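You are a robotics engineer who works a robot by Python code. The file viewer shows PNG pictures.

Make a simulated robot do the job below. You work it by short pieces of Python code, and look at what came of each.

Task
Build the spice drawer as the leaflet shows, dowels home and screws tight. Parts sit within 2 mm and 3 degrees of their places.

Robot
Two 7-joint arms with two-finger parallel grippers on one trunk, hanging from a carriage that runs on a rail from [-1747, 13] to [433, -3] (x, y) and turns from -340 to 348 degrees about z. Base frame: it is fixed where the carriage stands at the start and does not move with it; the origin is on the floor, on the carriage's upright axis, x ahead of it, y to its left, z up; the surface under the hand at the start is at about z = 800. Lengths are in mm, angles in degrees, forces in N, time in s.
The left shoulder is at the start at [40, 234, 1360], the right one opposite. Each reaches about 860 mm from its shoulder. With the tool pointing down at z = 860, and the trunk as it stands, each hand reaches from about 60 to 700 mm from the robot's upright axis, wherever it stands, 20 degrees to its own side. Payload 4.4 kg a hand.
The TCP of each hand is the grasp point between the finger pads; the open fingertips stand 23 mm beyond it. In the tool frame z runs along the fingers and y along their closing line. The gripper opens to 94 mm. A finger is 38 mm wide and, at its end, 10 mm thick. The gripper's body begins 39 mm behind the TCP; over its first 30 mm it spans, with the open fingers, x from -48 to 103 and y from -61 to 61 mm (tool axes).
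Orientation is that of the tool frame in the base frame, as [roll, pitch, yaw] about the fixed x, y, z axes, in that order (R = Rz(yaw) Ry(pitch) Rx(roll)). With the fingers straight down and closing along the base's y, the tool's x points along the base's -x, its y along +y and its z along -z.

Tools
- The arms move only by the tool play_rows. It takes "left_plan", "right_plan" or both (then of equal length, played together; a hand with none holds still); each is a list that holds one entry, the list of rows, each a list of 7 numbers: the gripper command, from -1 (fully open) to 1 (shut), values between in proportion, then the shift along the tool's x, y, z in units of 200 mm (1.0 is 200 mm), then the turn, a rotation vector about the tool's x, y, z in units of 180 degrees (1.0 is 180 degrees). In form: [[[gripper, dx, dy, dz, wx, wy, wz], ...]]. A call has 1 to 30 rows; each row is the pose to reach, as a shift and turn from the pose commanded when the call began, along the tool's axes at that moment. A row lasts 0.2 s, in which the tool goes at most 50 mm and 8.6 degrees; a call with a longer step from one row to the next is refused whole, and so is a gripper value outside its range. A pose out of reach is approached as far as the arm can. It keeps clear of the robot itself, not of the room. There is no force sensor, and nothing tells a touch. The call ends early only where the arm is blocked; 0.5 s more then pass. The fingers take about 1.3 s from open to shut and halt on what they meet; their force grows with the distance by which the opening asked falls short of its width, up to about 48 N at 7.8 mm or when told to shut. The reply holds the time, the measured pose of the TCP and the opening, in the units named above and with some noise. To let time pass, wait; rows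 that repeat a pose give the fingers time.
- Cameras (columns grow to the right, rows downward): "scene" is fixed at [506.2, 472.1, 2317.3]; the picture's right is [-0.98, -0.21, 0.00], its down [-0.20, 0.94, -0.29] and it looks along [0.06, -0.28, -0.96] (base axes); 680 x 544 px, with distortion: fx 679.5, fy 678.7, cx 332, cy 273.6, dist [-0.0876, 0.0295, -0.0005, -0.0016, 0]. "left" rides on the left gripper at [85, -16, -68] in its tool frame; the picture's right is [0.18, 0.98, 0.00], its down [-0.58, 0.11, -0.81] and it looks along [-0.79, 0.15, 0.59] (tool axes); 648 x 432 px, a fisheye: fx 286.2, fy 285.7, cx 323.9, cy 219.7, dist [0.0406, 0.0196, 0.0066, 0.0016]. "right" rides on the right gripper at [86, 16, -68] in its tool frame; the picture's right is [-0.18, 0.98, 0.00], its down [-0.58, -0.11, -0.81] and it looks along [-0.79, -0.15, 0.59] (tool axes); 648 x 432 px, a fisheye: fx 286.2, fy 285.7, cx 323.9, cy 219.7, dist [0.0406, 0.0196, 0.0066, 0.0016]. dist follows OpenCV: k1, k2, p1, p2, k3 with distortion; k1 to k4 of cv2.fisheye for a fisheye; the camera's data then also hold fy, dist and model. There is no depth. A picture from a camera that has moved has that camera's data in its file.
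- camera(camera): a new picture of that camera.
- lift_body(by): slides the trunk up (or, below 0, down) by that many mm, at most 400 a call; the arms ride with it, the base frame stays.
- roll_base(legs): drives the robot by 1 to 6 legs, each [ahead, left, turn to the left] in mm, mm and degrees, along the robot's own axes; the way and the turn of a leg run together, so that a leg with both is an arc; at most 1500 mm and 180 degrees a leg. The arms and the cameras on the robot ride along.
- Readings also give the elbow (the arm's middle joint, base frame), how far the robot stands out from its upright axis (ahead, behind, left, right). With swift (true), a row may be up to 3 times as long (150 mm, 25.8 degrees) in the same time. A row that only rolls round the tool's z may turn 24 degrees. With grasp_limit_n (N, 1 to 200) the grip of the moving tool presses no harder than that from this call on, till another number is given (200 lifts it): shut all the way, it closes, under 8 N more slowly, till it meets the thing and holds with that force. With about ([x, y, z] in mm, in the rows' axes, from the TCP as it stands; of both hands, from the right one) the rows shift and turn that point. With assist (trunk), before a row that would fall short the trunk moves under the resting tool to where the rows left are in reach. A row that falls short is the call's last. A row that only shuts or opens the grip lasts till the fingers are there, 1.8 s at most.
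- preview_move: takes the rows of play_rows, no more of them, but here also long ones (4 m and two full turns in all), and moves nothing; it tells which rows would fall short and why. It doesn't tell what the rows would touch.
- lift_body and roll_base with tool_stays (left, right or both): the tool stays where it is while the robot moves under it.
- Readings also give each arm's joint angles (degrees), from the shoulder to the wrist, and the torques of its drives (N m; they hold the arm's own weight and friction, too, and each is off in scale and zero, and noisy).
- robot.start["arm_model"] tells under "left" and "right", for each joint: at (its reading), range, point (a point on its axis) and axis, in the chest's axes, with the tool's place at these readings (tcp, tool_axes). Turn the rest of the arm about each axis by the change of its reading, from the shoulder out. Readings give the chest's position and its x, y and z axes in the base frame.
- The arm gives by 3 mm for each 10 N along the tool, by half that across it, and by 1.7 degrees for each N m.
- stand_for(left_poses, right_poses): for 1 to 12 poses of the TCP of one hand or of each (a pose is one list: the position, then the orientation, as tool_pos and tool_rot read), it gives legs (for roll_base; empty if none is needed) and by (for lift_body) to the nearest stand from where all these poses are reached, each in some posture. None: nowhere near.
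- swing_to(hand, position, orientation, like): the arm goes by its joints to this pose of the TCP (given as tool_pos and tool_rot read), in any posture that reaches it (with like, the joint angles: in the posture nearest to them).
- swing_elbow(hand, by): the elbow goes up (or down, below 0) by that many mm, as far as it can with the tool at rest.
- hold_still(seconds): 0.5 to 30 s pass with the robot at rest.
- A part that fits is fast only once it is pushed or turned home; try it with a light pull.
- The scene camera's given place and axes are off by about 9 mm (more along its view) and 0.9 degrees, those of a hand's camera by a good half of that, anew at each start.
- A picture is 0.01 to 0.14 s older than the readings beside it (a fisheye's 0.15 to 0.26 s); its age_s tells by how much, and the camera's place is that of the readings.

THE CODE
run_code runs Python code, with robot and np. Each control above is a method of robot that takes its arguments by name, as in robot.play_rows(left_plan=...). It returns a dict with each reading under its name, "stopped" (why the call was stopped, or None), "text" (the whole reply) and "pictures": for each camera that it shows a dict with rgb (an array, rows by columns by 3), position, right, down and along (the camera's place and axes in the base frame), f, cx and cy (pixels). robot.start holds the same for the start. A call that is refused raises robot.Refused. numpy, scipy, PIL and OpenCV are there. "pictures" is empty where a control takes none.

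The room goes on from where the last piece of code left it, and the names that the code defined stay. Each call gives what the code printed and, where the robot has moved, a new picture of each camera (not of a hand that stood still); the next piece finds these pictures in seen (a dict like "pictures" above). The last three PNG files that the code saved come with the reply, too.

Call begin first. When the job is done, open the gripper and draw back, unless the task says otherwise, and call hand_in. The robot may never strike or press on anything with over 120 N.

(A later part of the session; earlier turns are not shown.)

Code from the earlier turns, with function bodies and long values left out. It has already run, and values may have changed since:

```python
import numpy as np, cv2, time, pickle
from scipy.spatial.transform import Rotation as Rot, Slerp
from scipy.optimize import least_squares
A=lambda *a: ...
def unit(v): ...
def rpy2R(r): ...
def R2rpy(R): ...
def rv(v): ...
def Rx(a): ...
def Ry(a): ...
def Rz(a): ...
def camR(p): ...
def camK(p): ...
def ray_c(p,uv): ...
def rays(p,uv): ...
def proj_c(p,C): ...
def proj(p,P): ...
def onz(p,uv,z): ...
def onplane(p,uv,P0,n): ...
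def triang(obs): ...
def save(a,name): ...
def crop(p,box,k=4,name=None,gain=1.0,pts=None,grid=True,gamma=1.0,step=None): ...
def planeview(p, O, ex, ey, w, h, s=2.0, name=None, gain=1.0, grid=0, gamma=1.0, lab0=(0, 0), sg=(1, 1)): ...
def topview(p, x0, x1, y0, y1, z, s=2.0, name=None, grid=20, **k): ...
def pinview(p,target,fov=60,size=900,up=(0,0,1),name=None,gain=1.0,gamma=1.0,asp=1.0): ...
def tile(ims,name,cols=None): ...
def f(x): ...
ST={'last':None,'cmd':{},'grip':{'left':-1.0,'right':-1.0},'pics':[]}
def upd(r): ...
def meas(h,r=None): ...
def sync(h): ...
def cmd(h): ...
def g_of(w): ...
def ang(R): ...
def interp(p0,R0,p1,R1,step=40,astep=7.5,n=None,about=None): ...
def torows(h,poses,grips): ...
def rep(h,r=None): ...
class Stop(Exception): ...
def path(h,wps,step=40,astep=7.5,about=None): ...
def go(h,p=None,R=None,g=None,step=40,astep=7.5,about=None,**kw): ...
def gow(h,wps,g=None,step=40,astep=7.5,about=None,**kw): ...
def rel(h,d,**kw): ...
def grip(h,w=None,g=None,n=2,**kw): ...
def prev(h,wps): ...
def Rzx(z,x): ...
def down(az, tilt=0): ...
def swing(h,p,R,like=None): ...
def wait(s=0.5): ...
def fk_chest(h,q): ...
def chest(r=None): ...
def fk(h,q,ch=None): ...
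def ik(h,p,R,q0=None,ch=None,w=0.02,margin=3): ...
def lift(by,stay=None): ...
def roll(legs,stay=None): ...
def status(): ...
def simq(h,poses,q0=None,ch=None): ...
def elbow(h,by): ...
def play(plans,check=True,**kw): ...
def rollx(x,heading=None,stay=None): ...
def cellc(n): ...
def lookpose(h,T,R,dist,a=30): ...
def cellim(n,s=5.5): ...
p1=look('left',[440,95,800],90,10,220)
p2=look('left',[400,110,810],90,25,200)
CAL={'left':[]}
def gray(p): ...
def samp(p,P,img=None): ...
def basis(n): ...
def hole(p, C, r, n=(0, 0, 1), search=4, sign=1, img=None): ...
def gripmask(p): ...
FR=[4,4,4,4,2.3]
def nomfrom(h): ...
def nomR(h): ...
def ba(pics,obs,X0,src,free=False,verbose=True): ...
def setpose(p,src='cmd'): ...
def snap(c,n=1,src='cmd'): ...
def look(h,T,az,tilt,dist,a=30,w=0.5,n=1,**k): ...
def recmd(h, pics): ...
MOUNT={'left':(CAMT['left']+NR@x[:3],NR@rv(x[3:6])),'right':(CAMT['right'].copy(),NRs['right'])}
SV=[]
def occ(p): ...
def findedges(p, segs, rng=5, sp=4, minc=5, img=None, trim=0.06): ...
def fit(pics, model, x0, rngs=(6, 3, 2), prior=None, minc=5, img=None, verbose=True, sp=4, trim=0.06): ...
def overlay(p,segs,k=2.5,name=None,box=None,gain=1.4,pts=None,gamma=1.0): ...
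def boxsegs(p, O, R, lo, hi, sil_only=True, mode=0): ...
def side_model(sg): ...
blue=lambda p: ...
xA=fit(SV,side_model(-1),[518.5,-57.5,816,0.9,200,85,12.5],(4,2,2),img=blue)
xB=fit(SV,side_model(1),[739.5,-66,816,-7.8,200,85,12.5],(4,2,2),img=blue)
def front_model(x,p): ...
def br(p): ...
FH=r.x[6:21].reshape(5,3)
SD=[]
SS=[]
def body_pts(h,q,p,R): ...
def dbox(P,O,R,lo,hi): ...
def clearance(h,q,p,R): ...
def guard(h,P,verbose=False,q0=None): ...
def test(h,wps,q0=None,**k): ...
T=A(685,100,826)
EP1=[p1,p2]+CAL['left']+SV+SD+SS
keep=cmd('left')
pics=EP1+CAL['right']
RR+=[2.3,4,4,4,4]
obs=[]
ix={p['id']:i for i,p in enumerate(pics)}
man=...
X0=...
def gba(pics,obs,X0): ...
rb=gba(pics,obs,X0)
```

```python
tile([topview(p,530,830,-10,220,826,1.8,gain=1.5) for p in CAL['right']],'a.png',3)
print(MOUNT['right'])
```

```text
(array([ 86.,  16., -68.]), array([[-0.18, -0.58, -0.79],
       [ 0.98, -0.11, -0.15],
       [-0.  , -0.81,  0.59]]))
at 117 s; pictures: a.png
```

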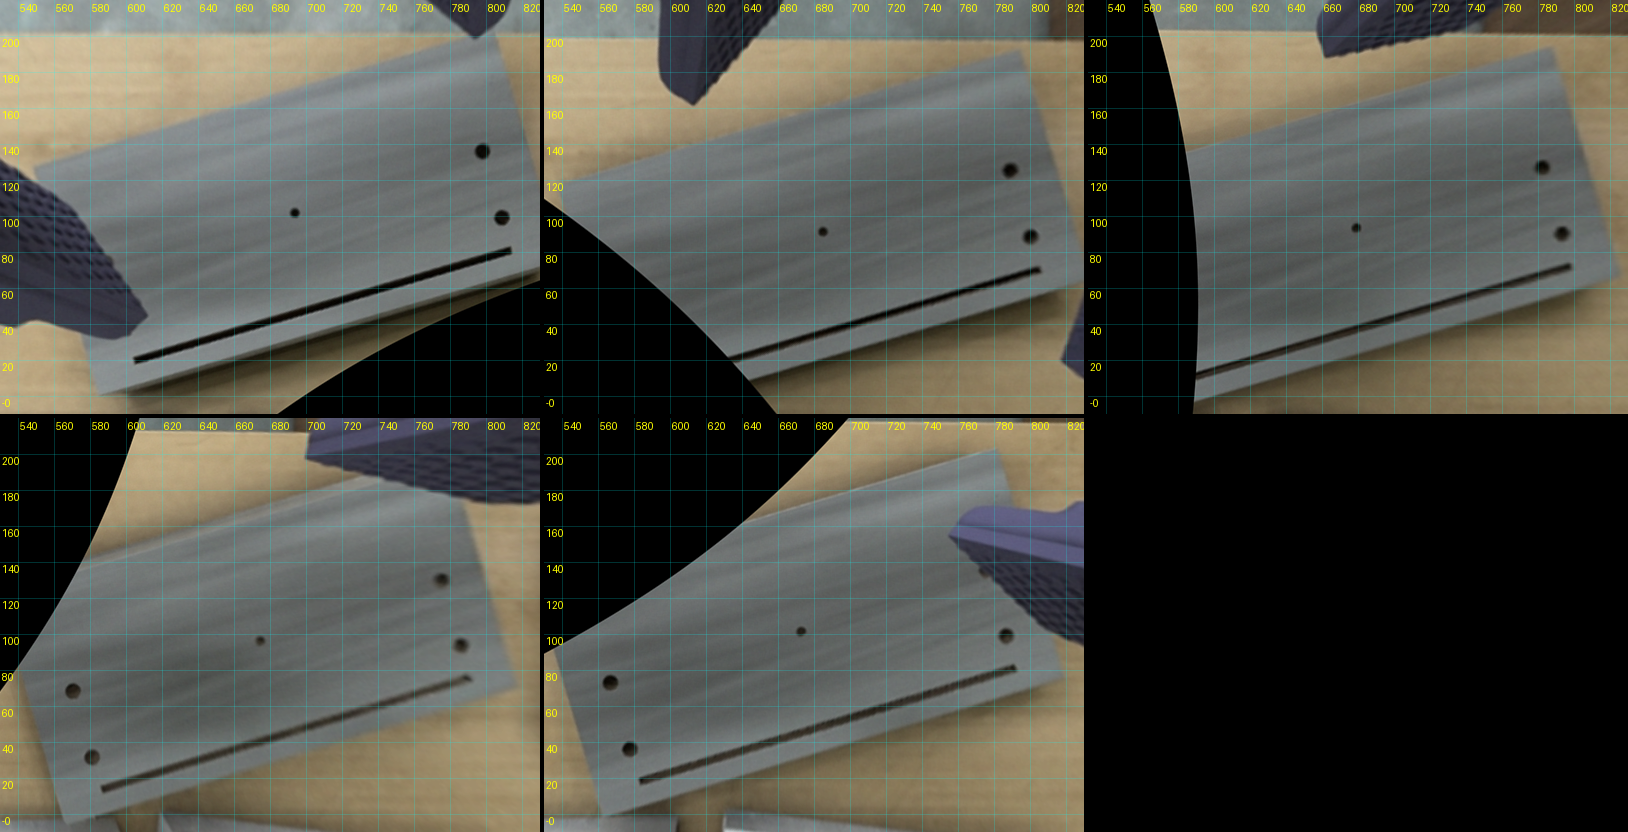

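```python
go('right',[800,130,1000],down(230,0),quiet=True)
n0=len(CAL['right'])
for T_,az,tilt,dist,a in [([760,110,826],290,-15,200,30),([740,110,826],330,0,230,33),([740,110,826],360,15,220,32),([760,115,826],345,30,200,30),([740,110,826],320,-20,200,30)]:
    try:
        CAL['right'].append(look('right',T_,az,tilt,dist,a)); rep('right'); print(ST['last']['right_elbow'])
    except Stop as e: print(e)
recmd('right',CAL['right'])
pics=EP1+CAL['right']
X1=rb.x[12:12+3*len(X0)].reshape(-1,3)
obsL=[o for o in obs if pics[o[0]]['cam']=='left']
def getR(search,tol):
    ob=[]
    for i,p in enumerate(pics):
        if p['cam']!='right': continue
        for j in range(7):
            uv=proj(p,X1[j])[0]; d=X1[j]-p['position']
            if not(15<uv[0]<630 and 15<uv[1]<300) or occ(p)[int(uv[1]),int(uv[0])] or np.linalg.norm(d)>330 or -d[2]/np.linalg.norm(d)<0.45: continue
            C,rr,e,c=hole(p,X1[j],RR[j],search=search)
            if e<0.25 and c>18 and abs(rr-RR[j])<tol: ob.append((i,j,proj(p,C)[0]))
    return ob
def applymount(x):
    for k,h in enumerate(['left','right']): MOUNT[h]=(MOUNT[h][0]+x[6*k:6*k+3],MOUNT[h][1]@rv(x[6*k+3:6*k+6]))
    for p in pics: setpose(p)
MOUNT['right']=(MOUNT['right'][0]+A(-8,2,5),MOUNT['right'][1])
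for p in pics: setpose(p)
oR=getR(9,0.5); print(len(oR))
import io,contextlib
with contextlib.redirect_stdout(io.StringIO()): rb=gba(pics,obsL+oR,X1)
applymount(rb.x); X1=rb.x[12:12+3*len(X0)].reshape(-1,3)
oR=getR(4,0.35); print(len(oR))
rb=gba(pics,obsL+oR,X1); applymount(rb.x); X1=rb.x[12:12+3*len(X0)].reshape(-1,3); print(MOUNT)
```

```text
right t=123.0 pos [753.2 123.2 930.4] err [0.54 1.04 0.01] rerr [0.19 0.07 0.1 ] open 94.1 q [26, 13, -68, 85, 24, -98, -20] 
[722.7, -160.3, 1143.7]
right t=125.2 pos [770.6  84.2 947.9] err [ 0.89 -0.04 -1.99] rerr [ 0.01  0.22 -0.1 ] open 94.1 q [30, 27, -72, 98, 37, -83, -57] 
[766.1, -234.6, 1177.4]
right t=127.1 pos [799.  103.7 931.5] err [-0.43 -0.46 -0.37] rerr [ 0.29 -0.   -0.08] open 94.1 q [36, 24, -74, 82, 59, -77, -98] 
[794.9, -201.3, 1194.1]
right t=128.6 pos [821.6  94.5 909. ] err [ 0.52 -1.3  -0.67] rerr [ 0.27  0.34 -0.  ] open 94.1 q [34, 23, -66, 69, 74, -74, -104] 
[785.7, -198.9, 1184.4]
right t=131.2 pos [722.1 122.1 927.9] err [ 1.46 -0.57 -0.88] rerr [ 0.28 -0.1   0.1 ] open 94.1 q [31, 14, -83, 90, 21, -97, -35] 
[744.1, -153.4, 1158.1]
recmd [ 0.3  -0.13 -0.39] [0.1  0.05 0.  ]
38
39
rms 0.0636995194115835
[-0.06  0.04  0.04  0.01 -0.   -0.   -0.02 -0.1   0.11 -0.    0.03  0.01] [0.27 0.29 0.52 0.06 0.06 0.05 0.31 0.28 0.55 0.07 0.07 0.06]
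[[583.91  76.29 826.84]
 [594.16  41.64 826.91]
 [780.58 134.15 826.72]
 [790.73  99.62 826.73]
 [683.05 102.31 826.62]
 [424.11 -51.49 814.93]
 [643.61 -60.31 814.62]
 [154.74 133.73 818.06]
 [274.4  132.91 818.01]
 [314.1  132.43 817.86]
 [354.19 132.32 818.1 ]
 [392.74 131.97 819.97]
 [262.09 -71.55 830.3 ]
 [298.75 -73.84 829.95]
 [348.05 -67.4  830.4 ]
 [111.89 161.42 829.52]
 [194.26 131.94 836.58]
 [234.06 131.69 836.68]]
[[-0.42 -0.03 -0.38  0.01  0.08  0.06]
 [-0.    0.09 -0.29  0.01  0.    0.03]
 [ 0.03 -0.31 -0.52 -0.01  0.03 -0.07]
 [ 0.5  -0.19 -0.15 -0.01 -0.05  0.11]
 [ 0.24 -0.45  0.31 -0.04 -0.02  0.01]
 [-0.19  0.03  0.44  0.    0.01 -0.11]
 [-0.04 -0.6   0.13 -0.04 -0.02 -0.06]
 [-0.35  0.93 -0.04  0.04  0.06  0.02]
 [ 0.25 -0.64  0.15 -0.03 -0.04  0.07]
 [ 0.26  0.42 -0.09 -0.    0.05  0.06]
 [ 0.04  0.19  0.23  0.02 -0.03  0.12]
 [ 0.23  0.16 -0.04  0.01 -0.01  0.15]
 [-1.02  0.2   0.05  0.01  0.05 -0.03]
 [-0.33 -0.09  0.15  0.02  0.01 -0.05]
 [ 0.47 -0.03 -0.19 -0.02 -0.01 -0.19]
 [-0.01 -0.05  0.07 -0.    0.    0.  ]
 [-0.05  0.34 -0.04  0.02  0.01  0.1 ]
 [-0.04 -0.47  0.07 -0.03 -0.01 -0.14]
 [-0.39  0.04 -0.11 -0.    0.03  0.04]
 [-0.22 -0.21 -0.7   0.    0.02 -0.12]
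 [-0.   -0.06  0.53  0.   -0.03 -0.11]
 [ 0.91  0.12  0.62  0.   -0.07 -0.01]
 [-0.55  0.11  0.33  0.01  0.02  0.1 ]
 [ 0.36  0.62 -0.31  0.04  0.01  0.01]
 [-0.16 -0.1   0.02 -0.07  0.08  0.09]
 [-0.03  0.15 -0.24  0.06 -0.11  0.01]
 [-0.25 -0.07  0.12 -0.    0.02 -0.08]
 [-0.13 -0.1  -0.45  0.   -0.01  0.01]
 [ 0.23 -0.23 -0.17 -0.08  0.   -0.12]
 [ 0.62  0.29  0.03  0.02 -0.03  0.02]
 [-0.28 -0.25  0.22  0.    0.02  0.04]
 [ 0.34  0.32  0.18  0.1  -0.04  0.01]]
{'left': (array([ 80.75, -14.65, -68.58]), array([[ 0.18, -0.58, -0.79],
       [ 0.98,  0.11,  0.15],
       [-0.  , -0.81,  0.59]])), 'right': (array([ 73.96,  19.88, -57.23]), array([[-0.18, -0.57, -0.8 ],
       [ 0.98, -0.11, -0.14],
       [-0.01, -0.81,  0.58]]))}
at 131 s; pictures: scene, right
```

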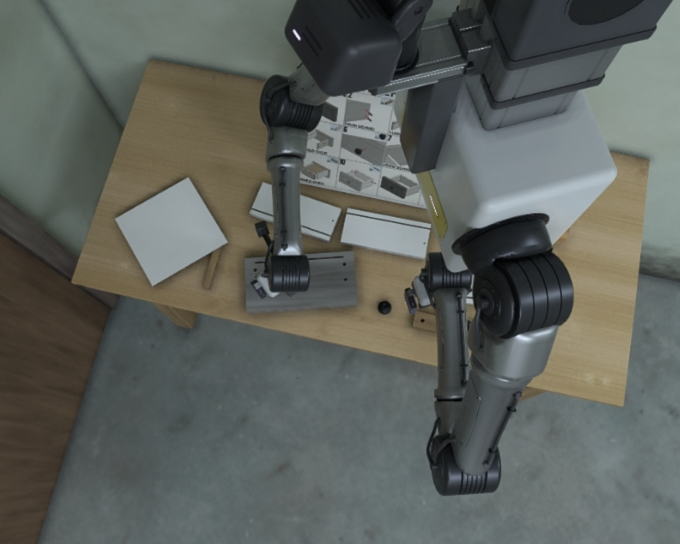

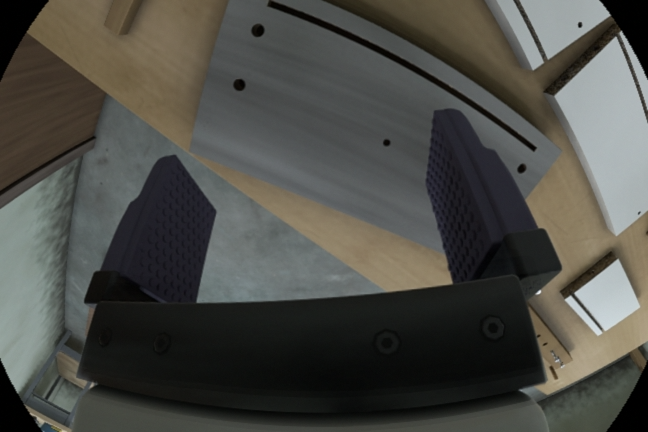

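```python
def fingersegs(p,w=None):
    P,R=p['cmd']; w=p['open'] if w is None else w; S=[]
    for s in (-1,1):
        c=[P+R@A(x,s*w/2,z) for x,z in [(19,-25),(19,23),(-19,23),(-19,-25)]]
        S+=[(c[i],c[i+1],0) for i in range(3)]
    return S
go('right',[880,130,980],down(340,20),quiet=True)
ims=[]
for w in (94,20):
    play({'left':([cmd('left')]*2,g_of(w)),'right':([cmd('right')]*2,g_of(w))}); wait(0.5)
    for h in ('left','right'):
        p=snap(h); ims.append(overlay(p,fingersegs(p),1.8,box=(80,90,580,320),gain=2))
tile(ims,'a.png',2)
```

```text
left t=133.5 pos [ 392.6  120.8 1013.6] err [ 0.7 -0.3  1. ] rerr [0. 0. 0.] open 93.9 q [16, 36, -105, 136, 7, -98, 14] 
right t=133.5 pos [880.1 130.5 980.2] err [0.1 0.5 0.2] rerr [ 0.   0.  -0.2] open 94.1 q [41, 23, -66, 74, 68, -79, -91] 
left t=135.8 pos [ 392.5  120.9 1013.6] err [ 0.6 -0.2  1. ] rerr [0. 0. 0.] open 20.5 q [16, 36, -105, 136, 7, -98, 14] 
right t=135.8 pos [880.1 130.4 980.1] err [0.1 0.4 0.1] rerr [ 0.   0.  -0.2] open 20.2 q [41, 23, -66, 74, 68, -79, -91]
at 136 s; pictures: scene, right, left, a.png
```

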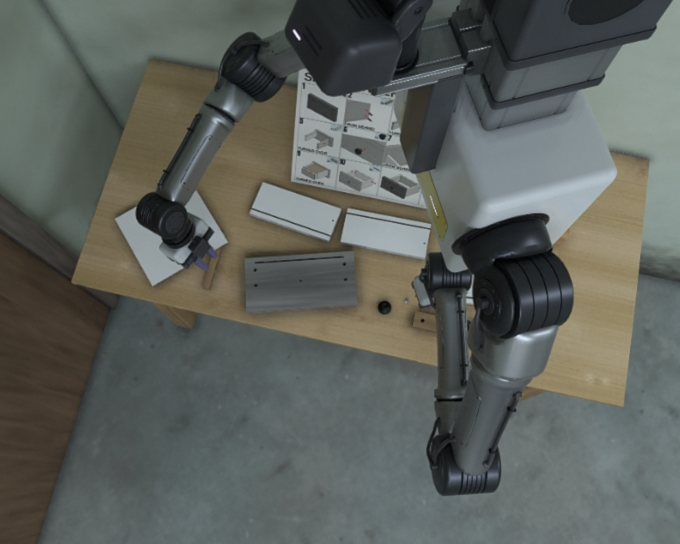

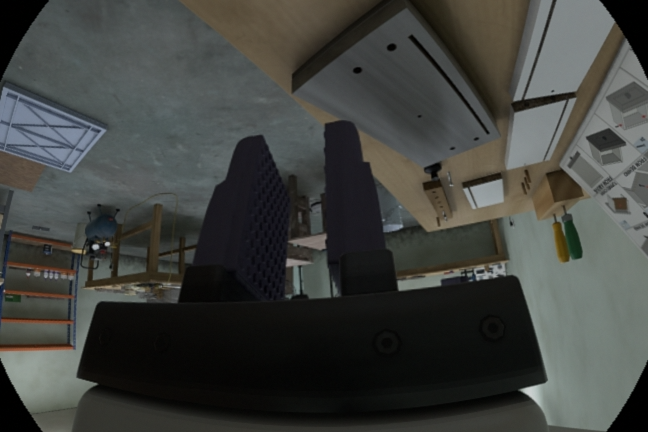

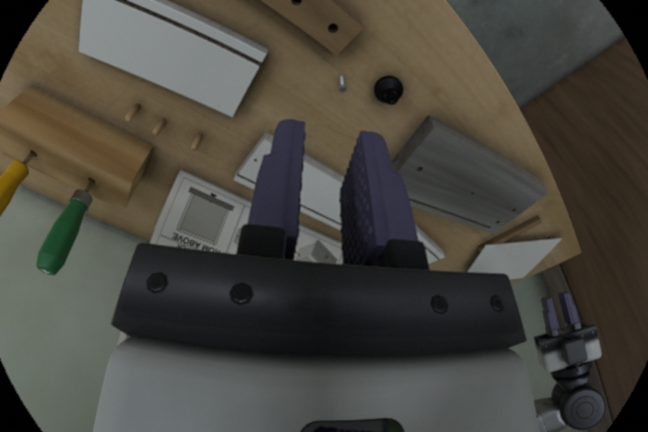

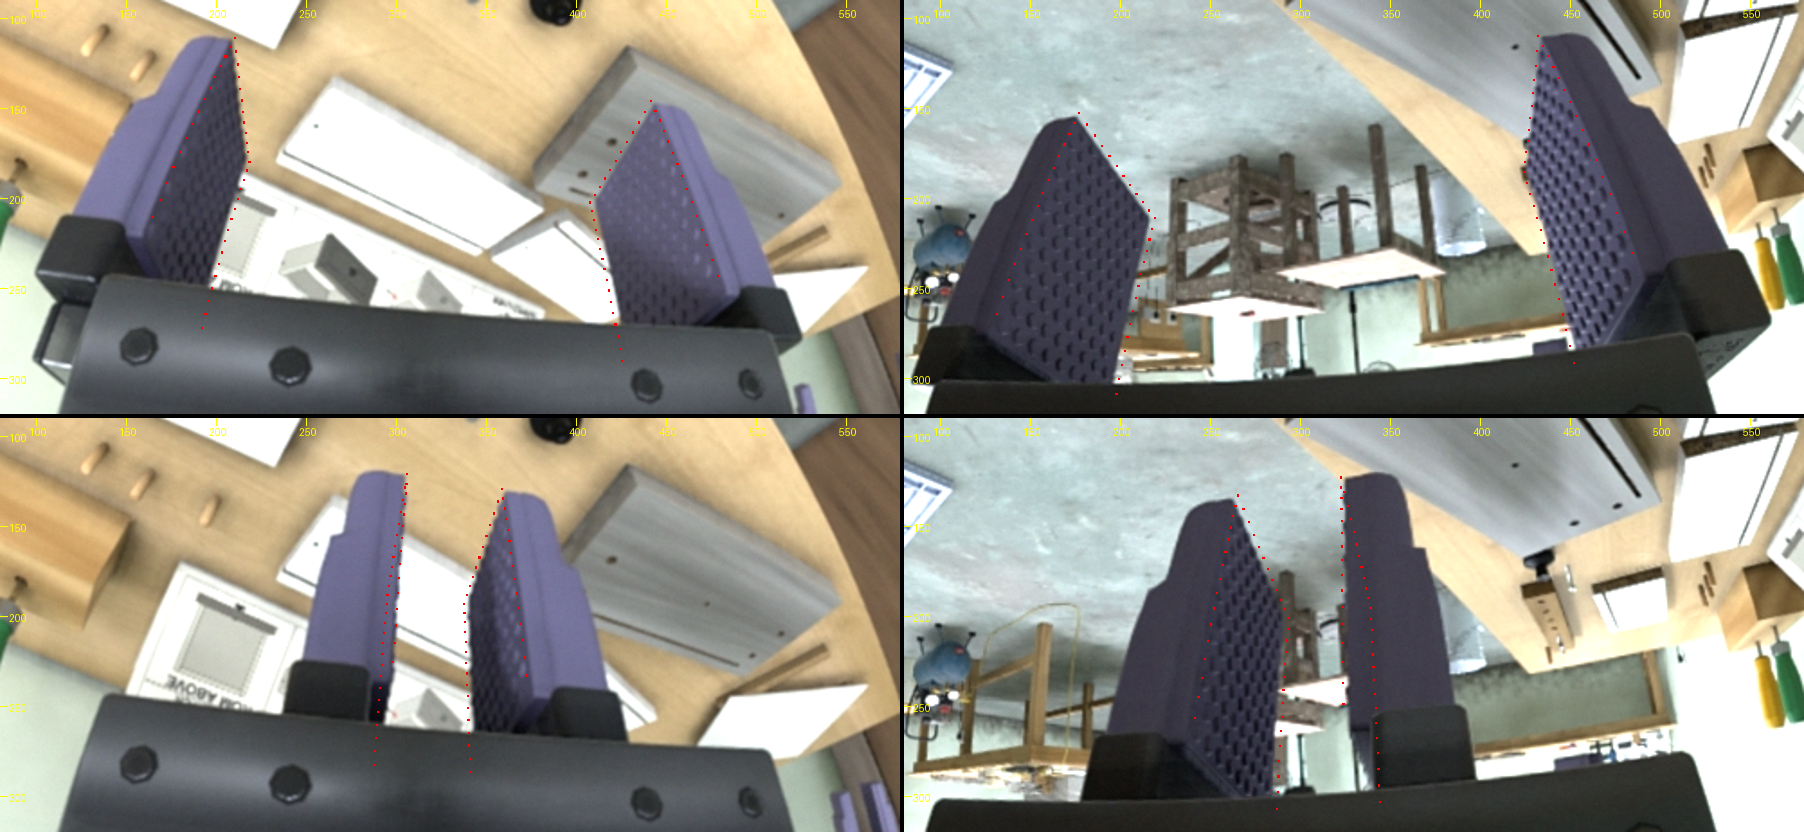

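```python
lib10=r'''
LOG={'left':[],'right':[]}
_sync0=sync
def sync(h): _sync0(h); LOG[h]=[(cmd(h),meas(h))]
_play1=play
def play(plans,contact=False,**kw):
    mv={h:max(np.linalg.norm(p-cmd(h)[0])+3*ang(R@cmd(h)[1].T) for p,R in P) for h,(P,G) in plans.items()}
    r=_play1(plans,**kw)
    if not contact and not r['stopped']:
        for h in mv:
            if mv[h]>8: LOG[h].append((cmd(h),meas(h)))
    return r
def fixcmd(h,n=40):
    L=LOG[h][-n:]
    dR=Rot.from_matrix(np.array([m[1]@c[1].T for c,m in L])).mean().as_matrix()
    c=np.mean([a[0][0] for a in L],0); m=np.mean([a[1][0] for a in L],0)
    F=lambda P,R:(m+dR@(P-c),dR@R)
    LOG[h]=[(F(*a),b) for a,b in LOG[h]]
    ST['cmd'][h]=F(*ST['cmd'][h]); print('fixcmd',h,len(L),m-c,np.degrees(Rot.from_matrix(dR).as_rotvec()))
def cylsegs(p,P0,P1,r,mode=0):
    a=unit(P1-P0); n=unit(np.cross(a,(P0+P1)/2-p['position']))
    return [(P0+s*r*n,P1+s*r*n,(mode if mode==0 else -s*mode*n)) for s in (-1,1)]
def circsegs(C,n,r,k=12):
    a,b=basis(n); P=[C+r*(np.cos(t)*a+np.sin(t)*b) for t in np.linspace(0,2*np.pi,k+1)]
    return [(P[i],P[i+1],0) for i in range(k)]
def dowelsegs(p,F,ax=(0,0,1),L=30,r=4):
    F=A(F); ax=unit(ax); return cylsegs(p,F+ax*1,F+ax*(L-1),r)+circsegs(F+ax*L,ax,r-0.8)+circsegs(F,ax,r-0.8)
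def tq(h): return A(ST['last'][h+'_joint torques'])
def jac(h,q=None):
    q=A(ST['last'][h+'_joint angles'] if q is None else q); p,R,_=fk(h,q); J=np.zeros((6,7))
    for i in range(7):
        d=q.copy(); d[i]+=0.01; p2,R2,_=fk(h,d); J[:3,i]=(p2-p)/1000/np.radians(.01); J[3:,i]=Rot.from_matrix(R2@R.T).as_rotvec()/np.radians(.01)
    return J
def tqavg(h,n=4): 
    T=[tq(h)]
    for i in range(n-1): wait(0.5); T.append(tq(h))
    return np.mean(T,0)
def force(h,t0,t=None):
    # force that the hand exerts, from the change of the drive torques
    t=tq(h) if t is None else t
    W=1/A(.5,.5,.4,.5,.08,.08,.06); J=jac(h)
    M=np.vstack([J.T*W[:,None],np.diag([1e-3]*3+[1/1.5]*3)]); return np.linalg.lstsq(M,np.r_[(t-t0)*W,np.zeros(6)],rcond=None)[0]
'''
open('lib10.py','w').write(lib10); exec(lib10)
LOG['left']=[(cmd('left'),meas('left'))]; LOG['right']=[(p['cmd'],p['tool']) for p in CAL['right']]
AZ=106.4; Rd=down(AZ)
DWL=[A(348.3,-67.9,800.3),A(299,-74.2,800.3),A(262.3,-71.8,800.3),A(112,161,800)]
def dpick(i,dz=0): return DWL[i]+A(0,0,41.5+dz)-Rd@A(6,0,0)
go('left',[370,30,960],Rd); grip('left',26)
go('left',dpick(0,70)+A(0,20,0)); go('left',dpick(0,45)+A(20,10,0)); go('left',dpick(0,30))
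fixcmd('left'); go('left',dpick(0,25),step=15); wait(0.5)
p=snap('left',2)
overlay(p,dowelsegs(p,DWL[0])+fingersegs(p),6,'a.png',box=(270,50,400,170),gain=1.8)
```

```text
left t=137.4 pos [369.8  28.8 958.6] err [-0.2 -1.2 -1.4] rerr [ 0.22 -0.04 -0.3 ] open 20.5 q [12, 22, -112, 120, 3, -96, 8] 
left t=138.1 pos [371.3  29.1 961.2] err [ 1.3 -0.9  1.2] rerr [ 0.22 -0.04 -0.3 ] open 26.1 q [12, 22, -112, 121, 3, -96, 8] 
left t=139.2 pos [349.1 -54.2 912.5] err [-0.89 -0.54  0.7 ] rerr [ 0.32 -0.01 -0.3 ] open 26.1 q [5, 11, -113, 103, 0, -91, 11] 
left t=139.9 pos [370.8 -64.6 885.1] err [ 0.81 -0.94 -1.7 ] rerr [ 0.32 -0.01 -0.3 ] open 26.1 q [5, 8, -112, 96, 2, -87, 10] 
left t=140.5 pos [350.1 -73.9 870.9] err [ 0.11 -0.24 -0.9 ] rerr [ 0.32 -0.01 -0.3 ] open 26.1 q [3, 8, -113, 92, 0, -84, 11] 
fixcmd left 5 [ 0.08 -0.63 -0.46] [ 0.23 -0.02 -0.24]
left t=141.0 pos [350.  -74.4 866.4] err [ 0.01 -0.74 -0.4 ] rerr [-0.01 -0.02 -0.06] open 26.1 q [3, 7, -113, 91, 0, -84, 11]
at 141 s; pictures: scene, left, a.png
```

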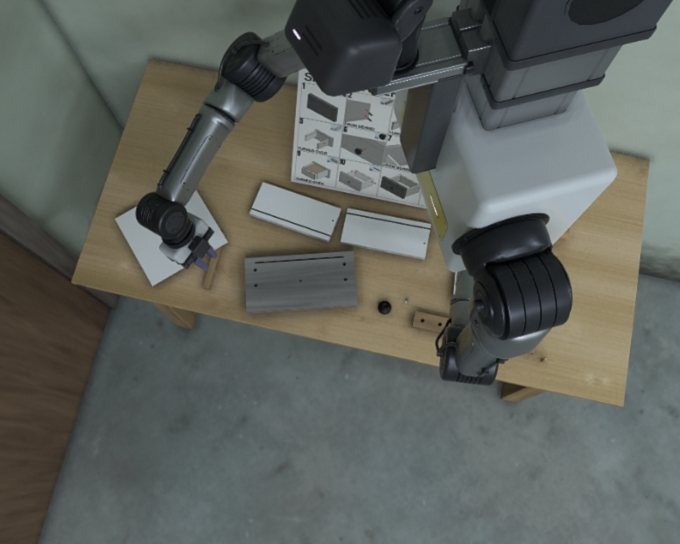

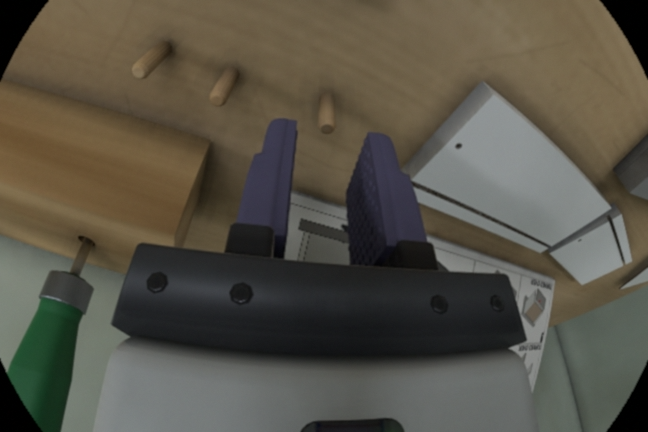

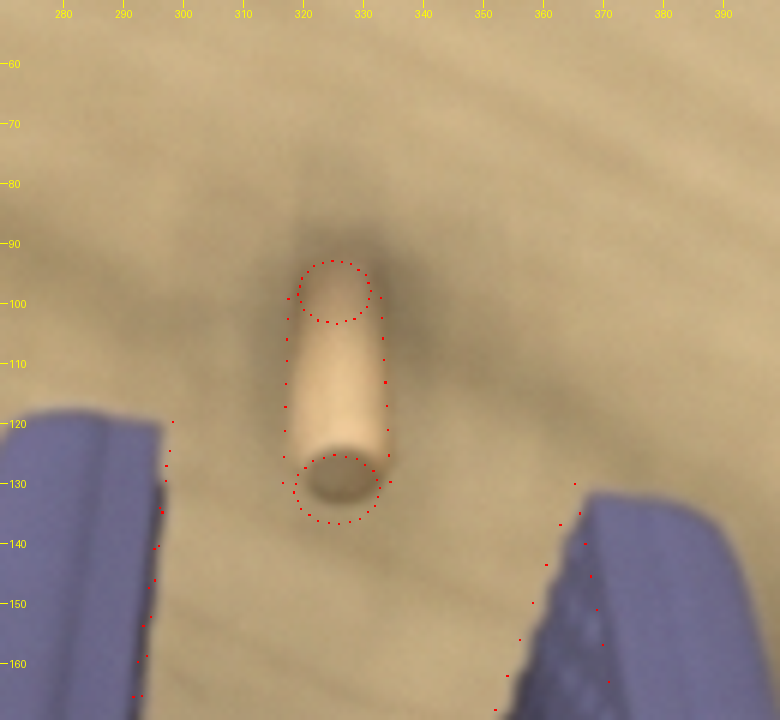

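```python
t=onz(p,[326,128.5],830.3)[0]; print(t); DWL[0][:2]=t[:2]
go('left',dpick(0,8),step=10); go('left',dpick(0,0),step=5); wait(0.5)
pa=snap('left',2)
grip('left',12); grip('left',g=1); pb=snap('left',2)
rel('left',[0,0,30],step=10); rel('left',[0,30,60]); wait(0.5)
pc=snap('left',3)
def held(p,F,ax=(0,0,-1)): P,R=p['cmd']; return dowelsegs(p,P+R@A(F),R@A(ax))
tile([overlay(q,held(q,[6,0,41.5]),5,box=(280,90,380,210),gain=1.8) for q in (pa,pb,pc)],'a.png')
```

```text
[347.76 -66.51 830.3 ]
left t=142.3 pos [349.8 -72.4 851.1] err [ 0.35 -0.14  1.3 ] rerr [-0.01 -0.02 -0.06] open 26.1 q [3, 7, -114, 88, 0, -80, 12] 
left t=142.9 pos [349.8 -73.1 841.6] err [ 0.35 -0.84 -0.2 ] rerr [ 0.08  0.   -0.06] open 26.1 q [3, 7, -114, 86, 0, -79, 12] 
left t=144.4 pos [349.7 -73.3 841.8] err [ 0.25 -1.04  0.  ] rerr [-0.01 -0.02 -0.06] open 12.2 q [3, 7, -114, 86, 0, -79, 12] 
left t=145.4 pos [349.7 -73.3 841.8] err [ 0.25 -1.04  0.  ] rerr [-0.01 -0.02 -0.06] open 6.1 q [3, 7, -114, 86, 0, -79, 12] 
left t=146.4 pos [350.5 -72.1 872.3] err [1.05 0.16 0.5 ] rerr [-0.01 -0.02 -0.06] open 6.1 q [3, 8, -113, 93, 0, -85, 11] 
left t=147.2 pos [352.3 -42.1 932.5] err [2.85 0.16 0.7 ] rerr [-0.01 -0.02 -0.06] open 6.1 q [6, 13, -113, 108, 0, -94, 11]
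at 148 s; pictures: scene, left, a.png
```

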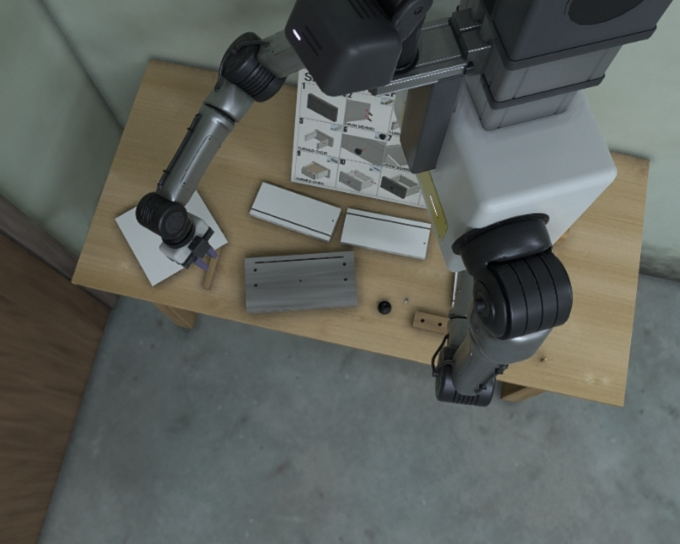

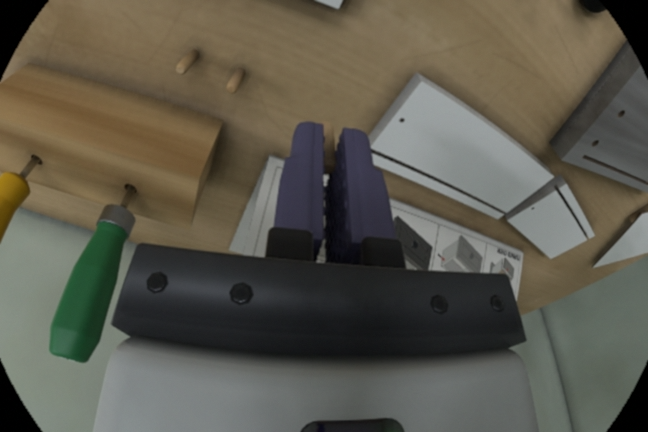

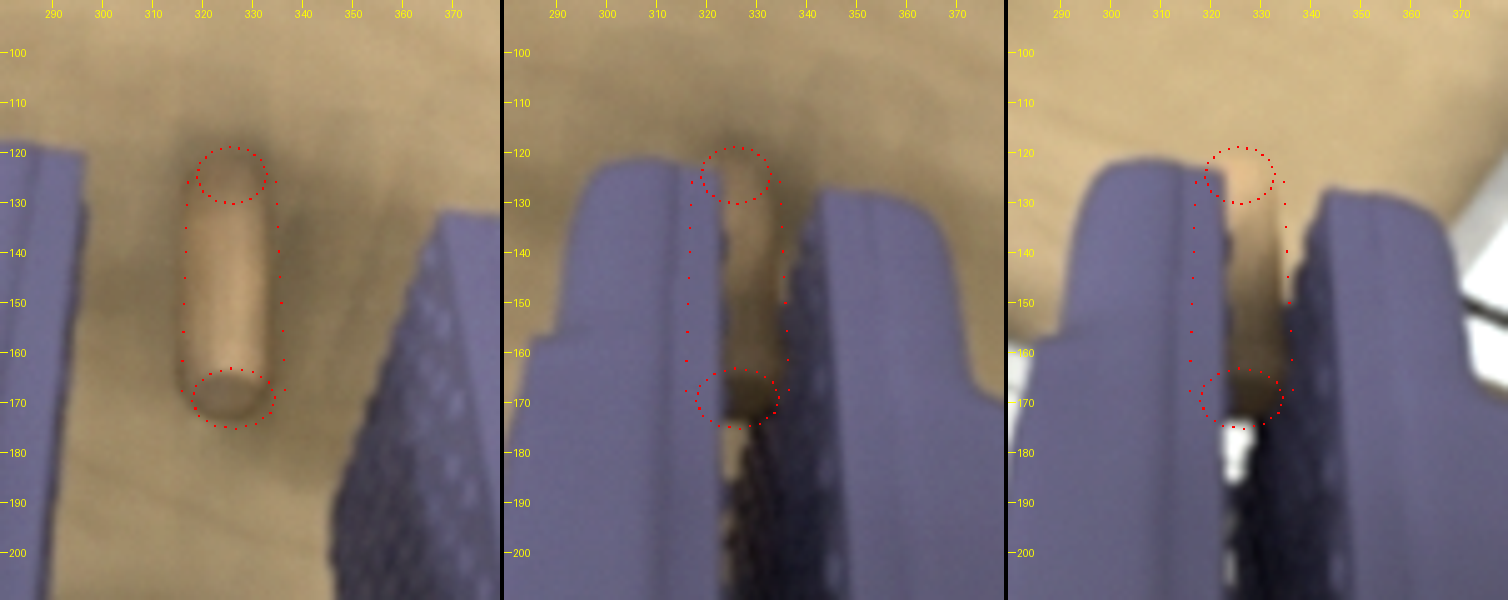

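```python
HO=[X1[3].copy(),X1[2].copy(),X1[1].copy(),X1[0].copy()]
for h_ in HO: h_[2]=826.6
def obspose(T,az,dist=118,z=None,tilt=30,h='right'):
    R=down(az,tilt); d=Rz(az)@A(1,0,0)
    p=A(T)+d*dist-R[:,1]*MOUNT[h][0][1]*0.5; p[2]=T[2]+50 if z is None else z; return p,R
grip('right',94)
pr,Rr=obspose(HO[0],340,125)
test('right',[(pr+A(0,0,80),Rr),(pr,Rr)])
gow('right',[(pr+A(0,0,80),Rr),(pr,Rr)])
DF=A(6.2,-0.2,41.5)
def dabove(i,dz,off=(0,0,0)): return HO[i]+A(0,0,dz)+A(off)-Rd@DF
test('left',[([450,0,960],Rd),(dabove(0,80),Rd),(dabove(0,25),Rd)])
```

```text
right t=149.2 pos [880.2 130.4 980.1] err [0.2 0.4 0.1] rerr [ 0.   0.  -0.2] open 94.0 q [41, 23, -66, 74, 68, -79, -91] 
right [  38.   18.  -61.   42.   79.  -73. -121.] elbow [ 796. -157. 1196.] clear (np.float64(70.4179306876174), 'cam', 'table')
right t=150.5 pos [912.1  66.3 876.2] err [ 0.51  0.1  -0.4 ] rerr [-0.05  0.12  0.05] open 94.0 q [38, 17, -61, 41, 78, -74, -122] 
left [ 37.  -4. -84.  59.  38. -72. -33.] elbow [ 552.  277. 1178.] clear (np.float64(100.23131181370289), 'body', 'drivers')
at 150 s; pictures: scene, right
```

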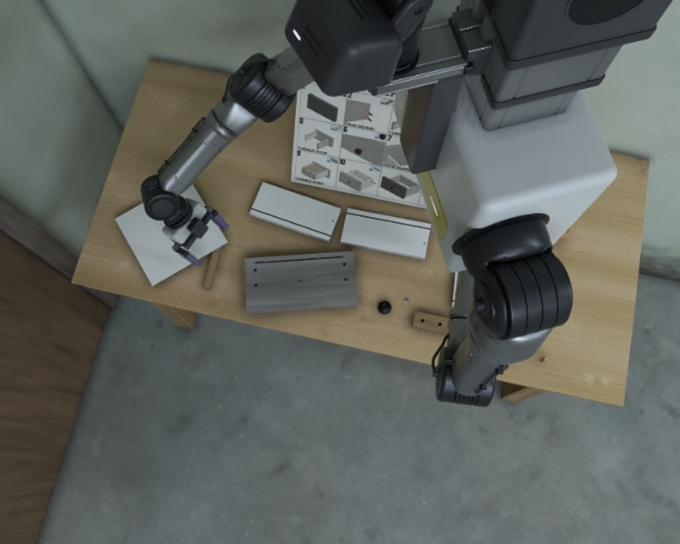

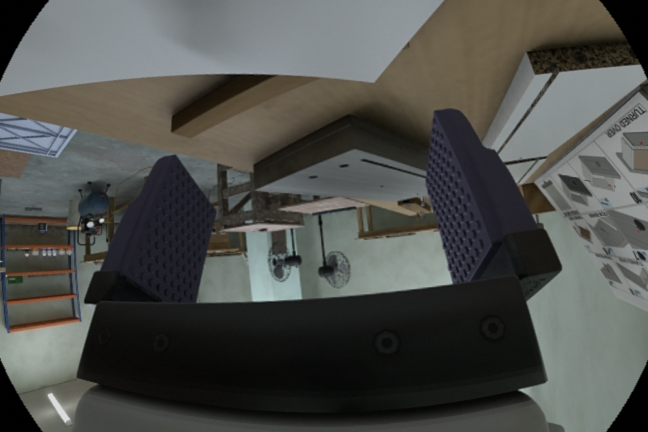

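```python
gow('left',[([450,0,960],Rd),(dabove(0,80),Rd)]); go('left',dabove(0,30),step=20); wait(.5)
pa=snap('left',2); 
for i in (0,1): print(hole(pa,HO[i],4))
go('left',dabove(0,14),step=10); wait(.5)
pb=snap('left',2)
for i in (0,1): print(hole(pb,HO[i],4))
q=snap('right',3)
P,R=cmd('left')
tile([overlay(pb,held(pb,DF)+circsegs(HO[0],(0,0,1),4),6,box=(280,50,380,170),gain=1.8),overlay(q,dowelsegs(q,P+R@DF)+circsegs(HO[0],(0,0,1),4),8,box=(290,140,400,230),gain=2.5)],'a.png')
```

```text
left t=153.5 pos [793.2  94.4 951.2] err [0.53 0.68 3.1 ] rerr [-0.   0.   0.3] open 6.1 q [39, -1, -82, 72, 39, -81, -28] 
left t=154.6 pos [794.   95.9 899.5] err [1.33 2.18 1.4 ] rerr [-0.   0.   0.3] open 6.1 q [37, -4, -83, 60, 38, -73, -32] 
(array([789.38,  98.36, 826.6 ]), np.float64(3.881658383222546), 0.08073254068507421, 56.509676038450934)
(array([779.43, 132.81, 826.6 ]), np.float64(3.798637069309739), 0.14538630019457413, 54.37805789837577)
left t=155.9 pos [794.3  95.2 881.7] err [ 1.63  1.48 -0.4 ] rerr [-0.   0.   0.3] open 6.1 q [36, -5, -83, 56, 38, -71, -34] 
(array([790.47,  98.16, 826.6 ]), np.float64(3.993712383888198), 0.12093105355579917, 45.49589637348017)
(array([780.3 , 132.88, 826.6 ]), np.float64(3.727607180653939), 0.20617028589956257, 53.85403540872725)
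at 156 s; pictures: scene, left, a.png
```

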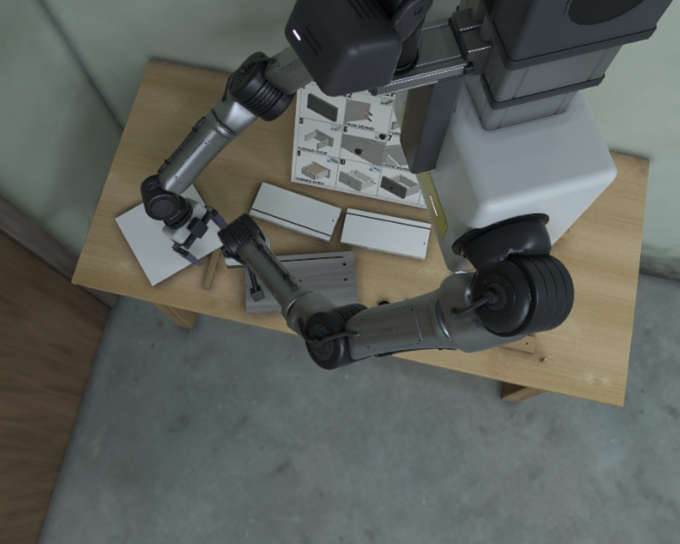

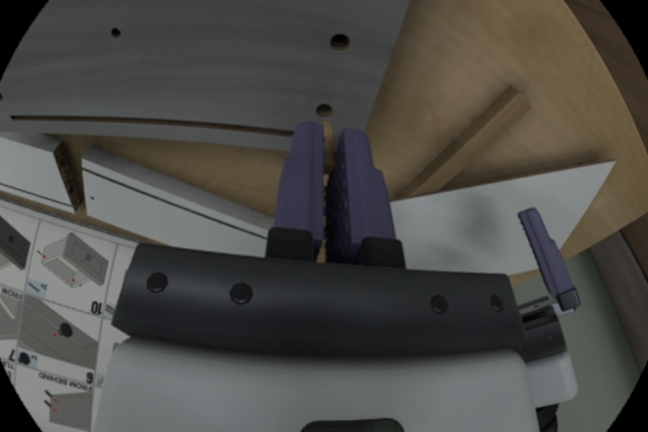

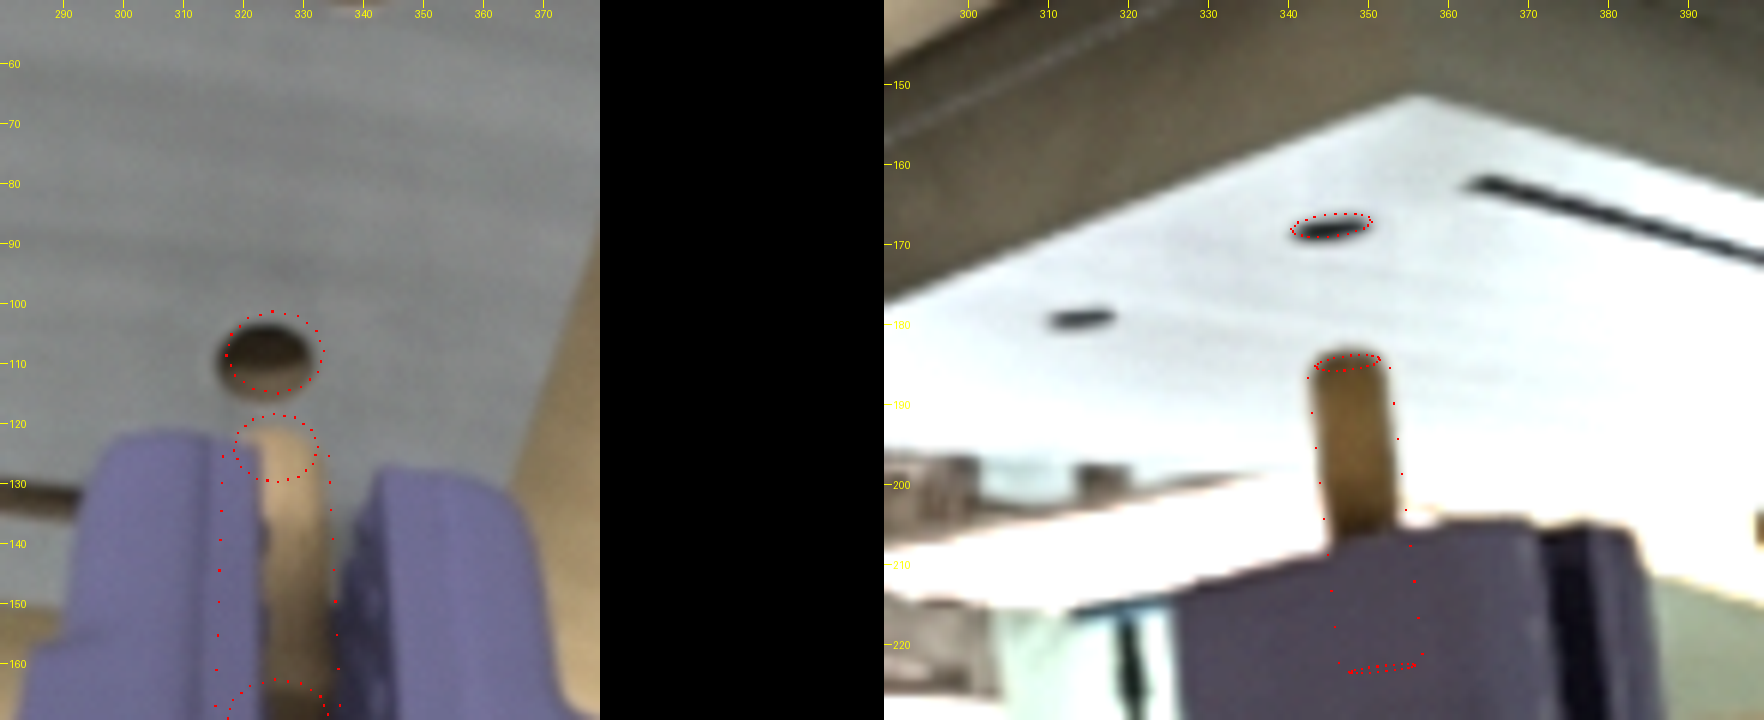

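```python
HO[0][:2]=(790.3,98.9)
go('left',dabove(0,3),step=4); wait(.5)
pb=snap('left',2); q=snap('right',3); P,R=cmd('left')
print(hole(pb,HO[1],4), tq('left'))
tile([overlay(pb,held(pb,DF)+circsegs(HO[0],(0,0,1),4),8,box=(290,90,360,160),gain=1.8),crop(q,(320,150,380,210),10,gain=2)],'a.png')
```

```text
left t=157.3 pos [791.6  93.5 871.5] err [-0.64  0.49  0.4 ] rerr [-0.   0.   0.3] open 6.1 q [36, -6, -84, 53, 38, -69, -35] 
(array([780.57, 134.17, 826.6 ]), np.float64(3.743884966303089), 0.20641378242105135, 50.51203152230758) [14.22 -6.68  5.99  5.9  -0.31 -0.22  0.26]
at 158 s; pictures: scene, left, a.png
```

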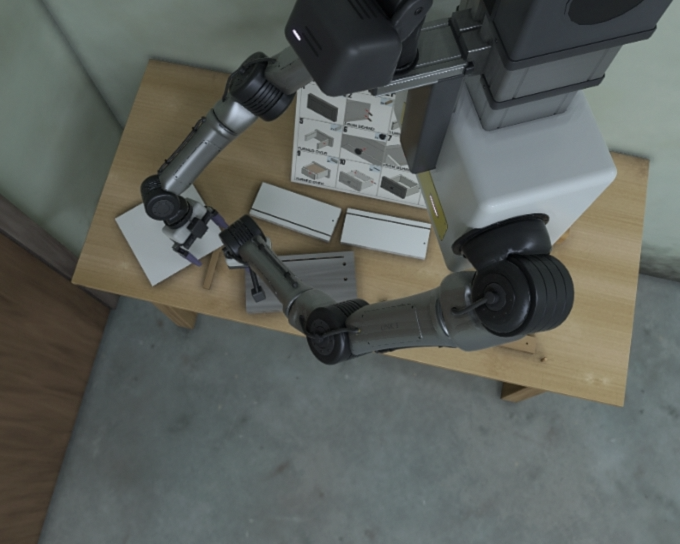

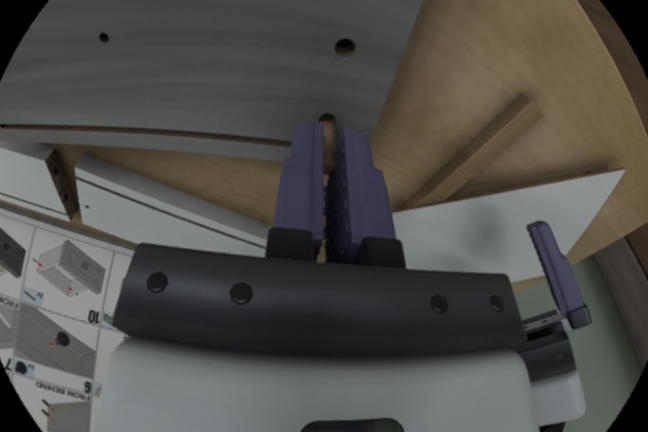

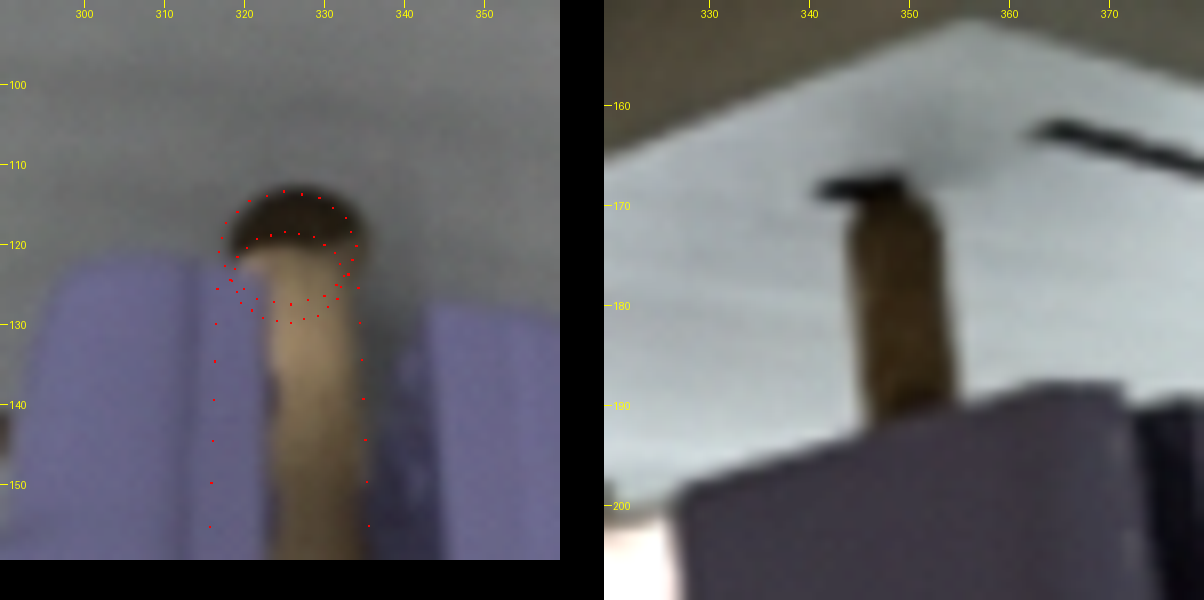

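```python
def nudge(h,d,R=None,**k):
    p,R0=cmd(h); R=R0 if R is None else R
    return play({h:(interp(p,R0,p+A(d),R,step=3)+[(p+A(d),R)],ST['grip'][h])},**k)
nudge('left',[0.3,2.1,0]); wait(.5)
def dview(i,box=(320,150,380,210)):
    global pb,q
    pb=snap('left',2); q=snap('right',3)
    tile([crop(pb,(290,90,360,160),8,gain=1.8),crop(q,box,9,gain=2)],'a.png')
dview(0); print(hole(pb,HO[1],4), tq('left'))
```

```text
left t=158.4 pos [792.5  95.4 872.3] err [-0.04  0.29  1.2 ] rerr [-0.   0.   0.3] open 6.1 q [36, -6, -83, 53, 38, -69, -35] 
(array([780.2 , 133.98, 826.6 ]), np.float64(3.729796003386974), 0.2029654792473446, 50.56293555015493) [13.45 -7.41  6.09  6.4  -0.27 -0.21  0.2 ]
at 159 s; pictures: scene, a.png
```

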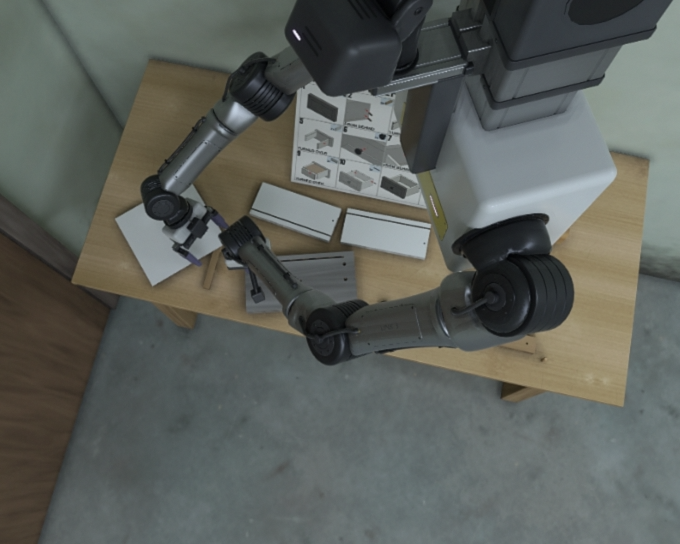

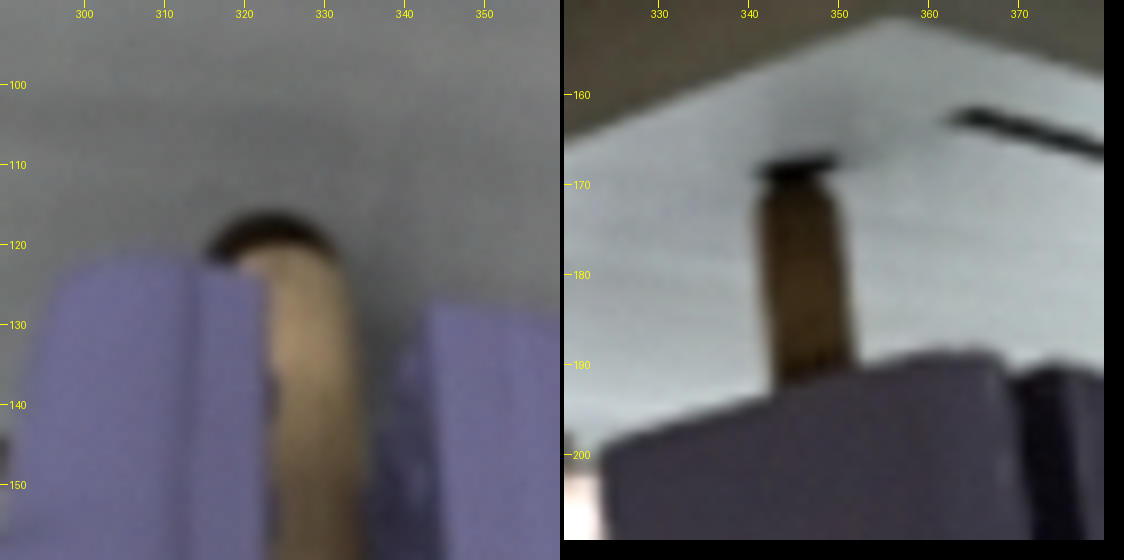

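```python
nudge('left',[-0.5,0.1,-0.5]); t0=tqavg('left')
def pushlog(h,d,n,t0,lim=45):
    for i in range(n):
        nudge(h,d,quiet=True,contact=True); p,R=meas(h); F=force(h,t0)
        print('cmd',cmd(h)[0],'err',p-cmd(h)[0],'F',F[:3].round(0),'M',F[3:])
        if np.linalg.norm(F[:3])>lim: break
pushlog('left',[0,0,-2],4,t0)
dview(0)
```

```text
left t=159.4 pos [791.2  97.5 871.7] err [-0.84  2.29  1.1 ] rerr [-0.   0.   0.3] open 6.1 q [36, -6, -83, 53, 38, -69, -35] 
cmd [792.04  95.21 868.6 ] err [0.06 0.69 0.5 ] F [-1.  2.  2.] M [-0.34 -0.24 -0.1 ]
cmd [792.04  95.21 866.6 ] err [0.46 0.39 0.  ] F [-1. -0. -0.] M [ 0.03 -0.12 -0.01]
cmd [792.04  95.21 864.6 ] err [-0.94  0.39  1.4 ] F [ 2. -1. -6.] M [ 0.11  0.13 -0.07]
cmd [792.04  95.21 862.6 ] err [-0.44 -0.21  3.3 ] F [-1.  2. -4.] M [-0.16 -0.54 -0.02]
at 163 s; pictures: scene, left, a.png
```

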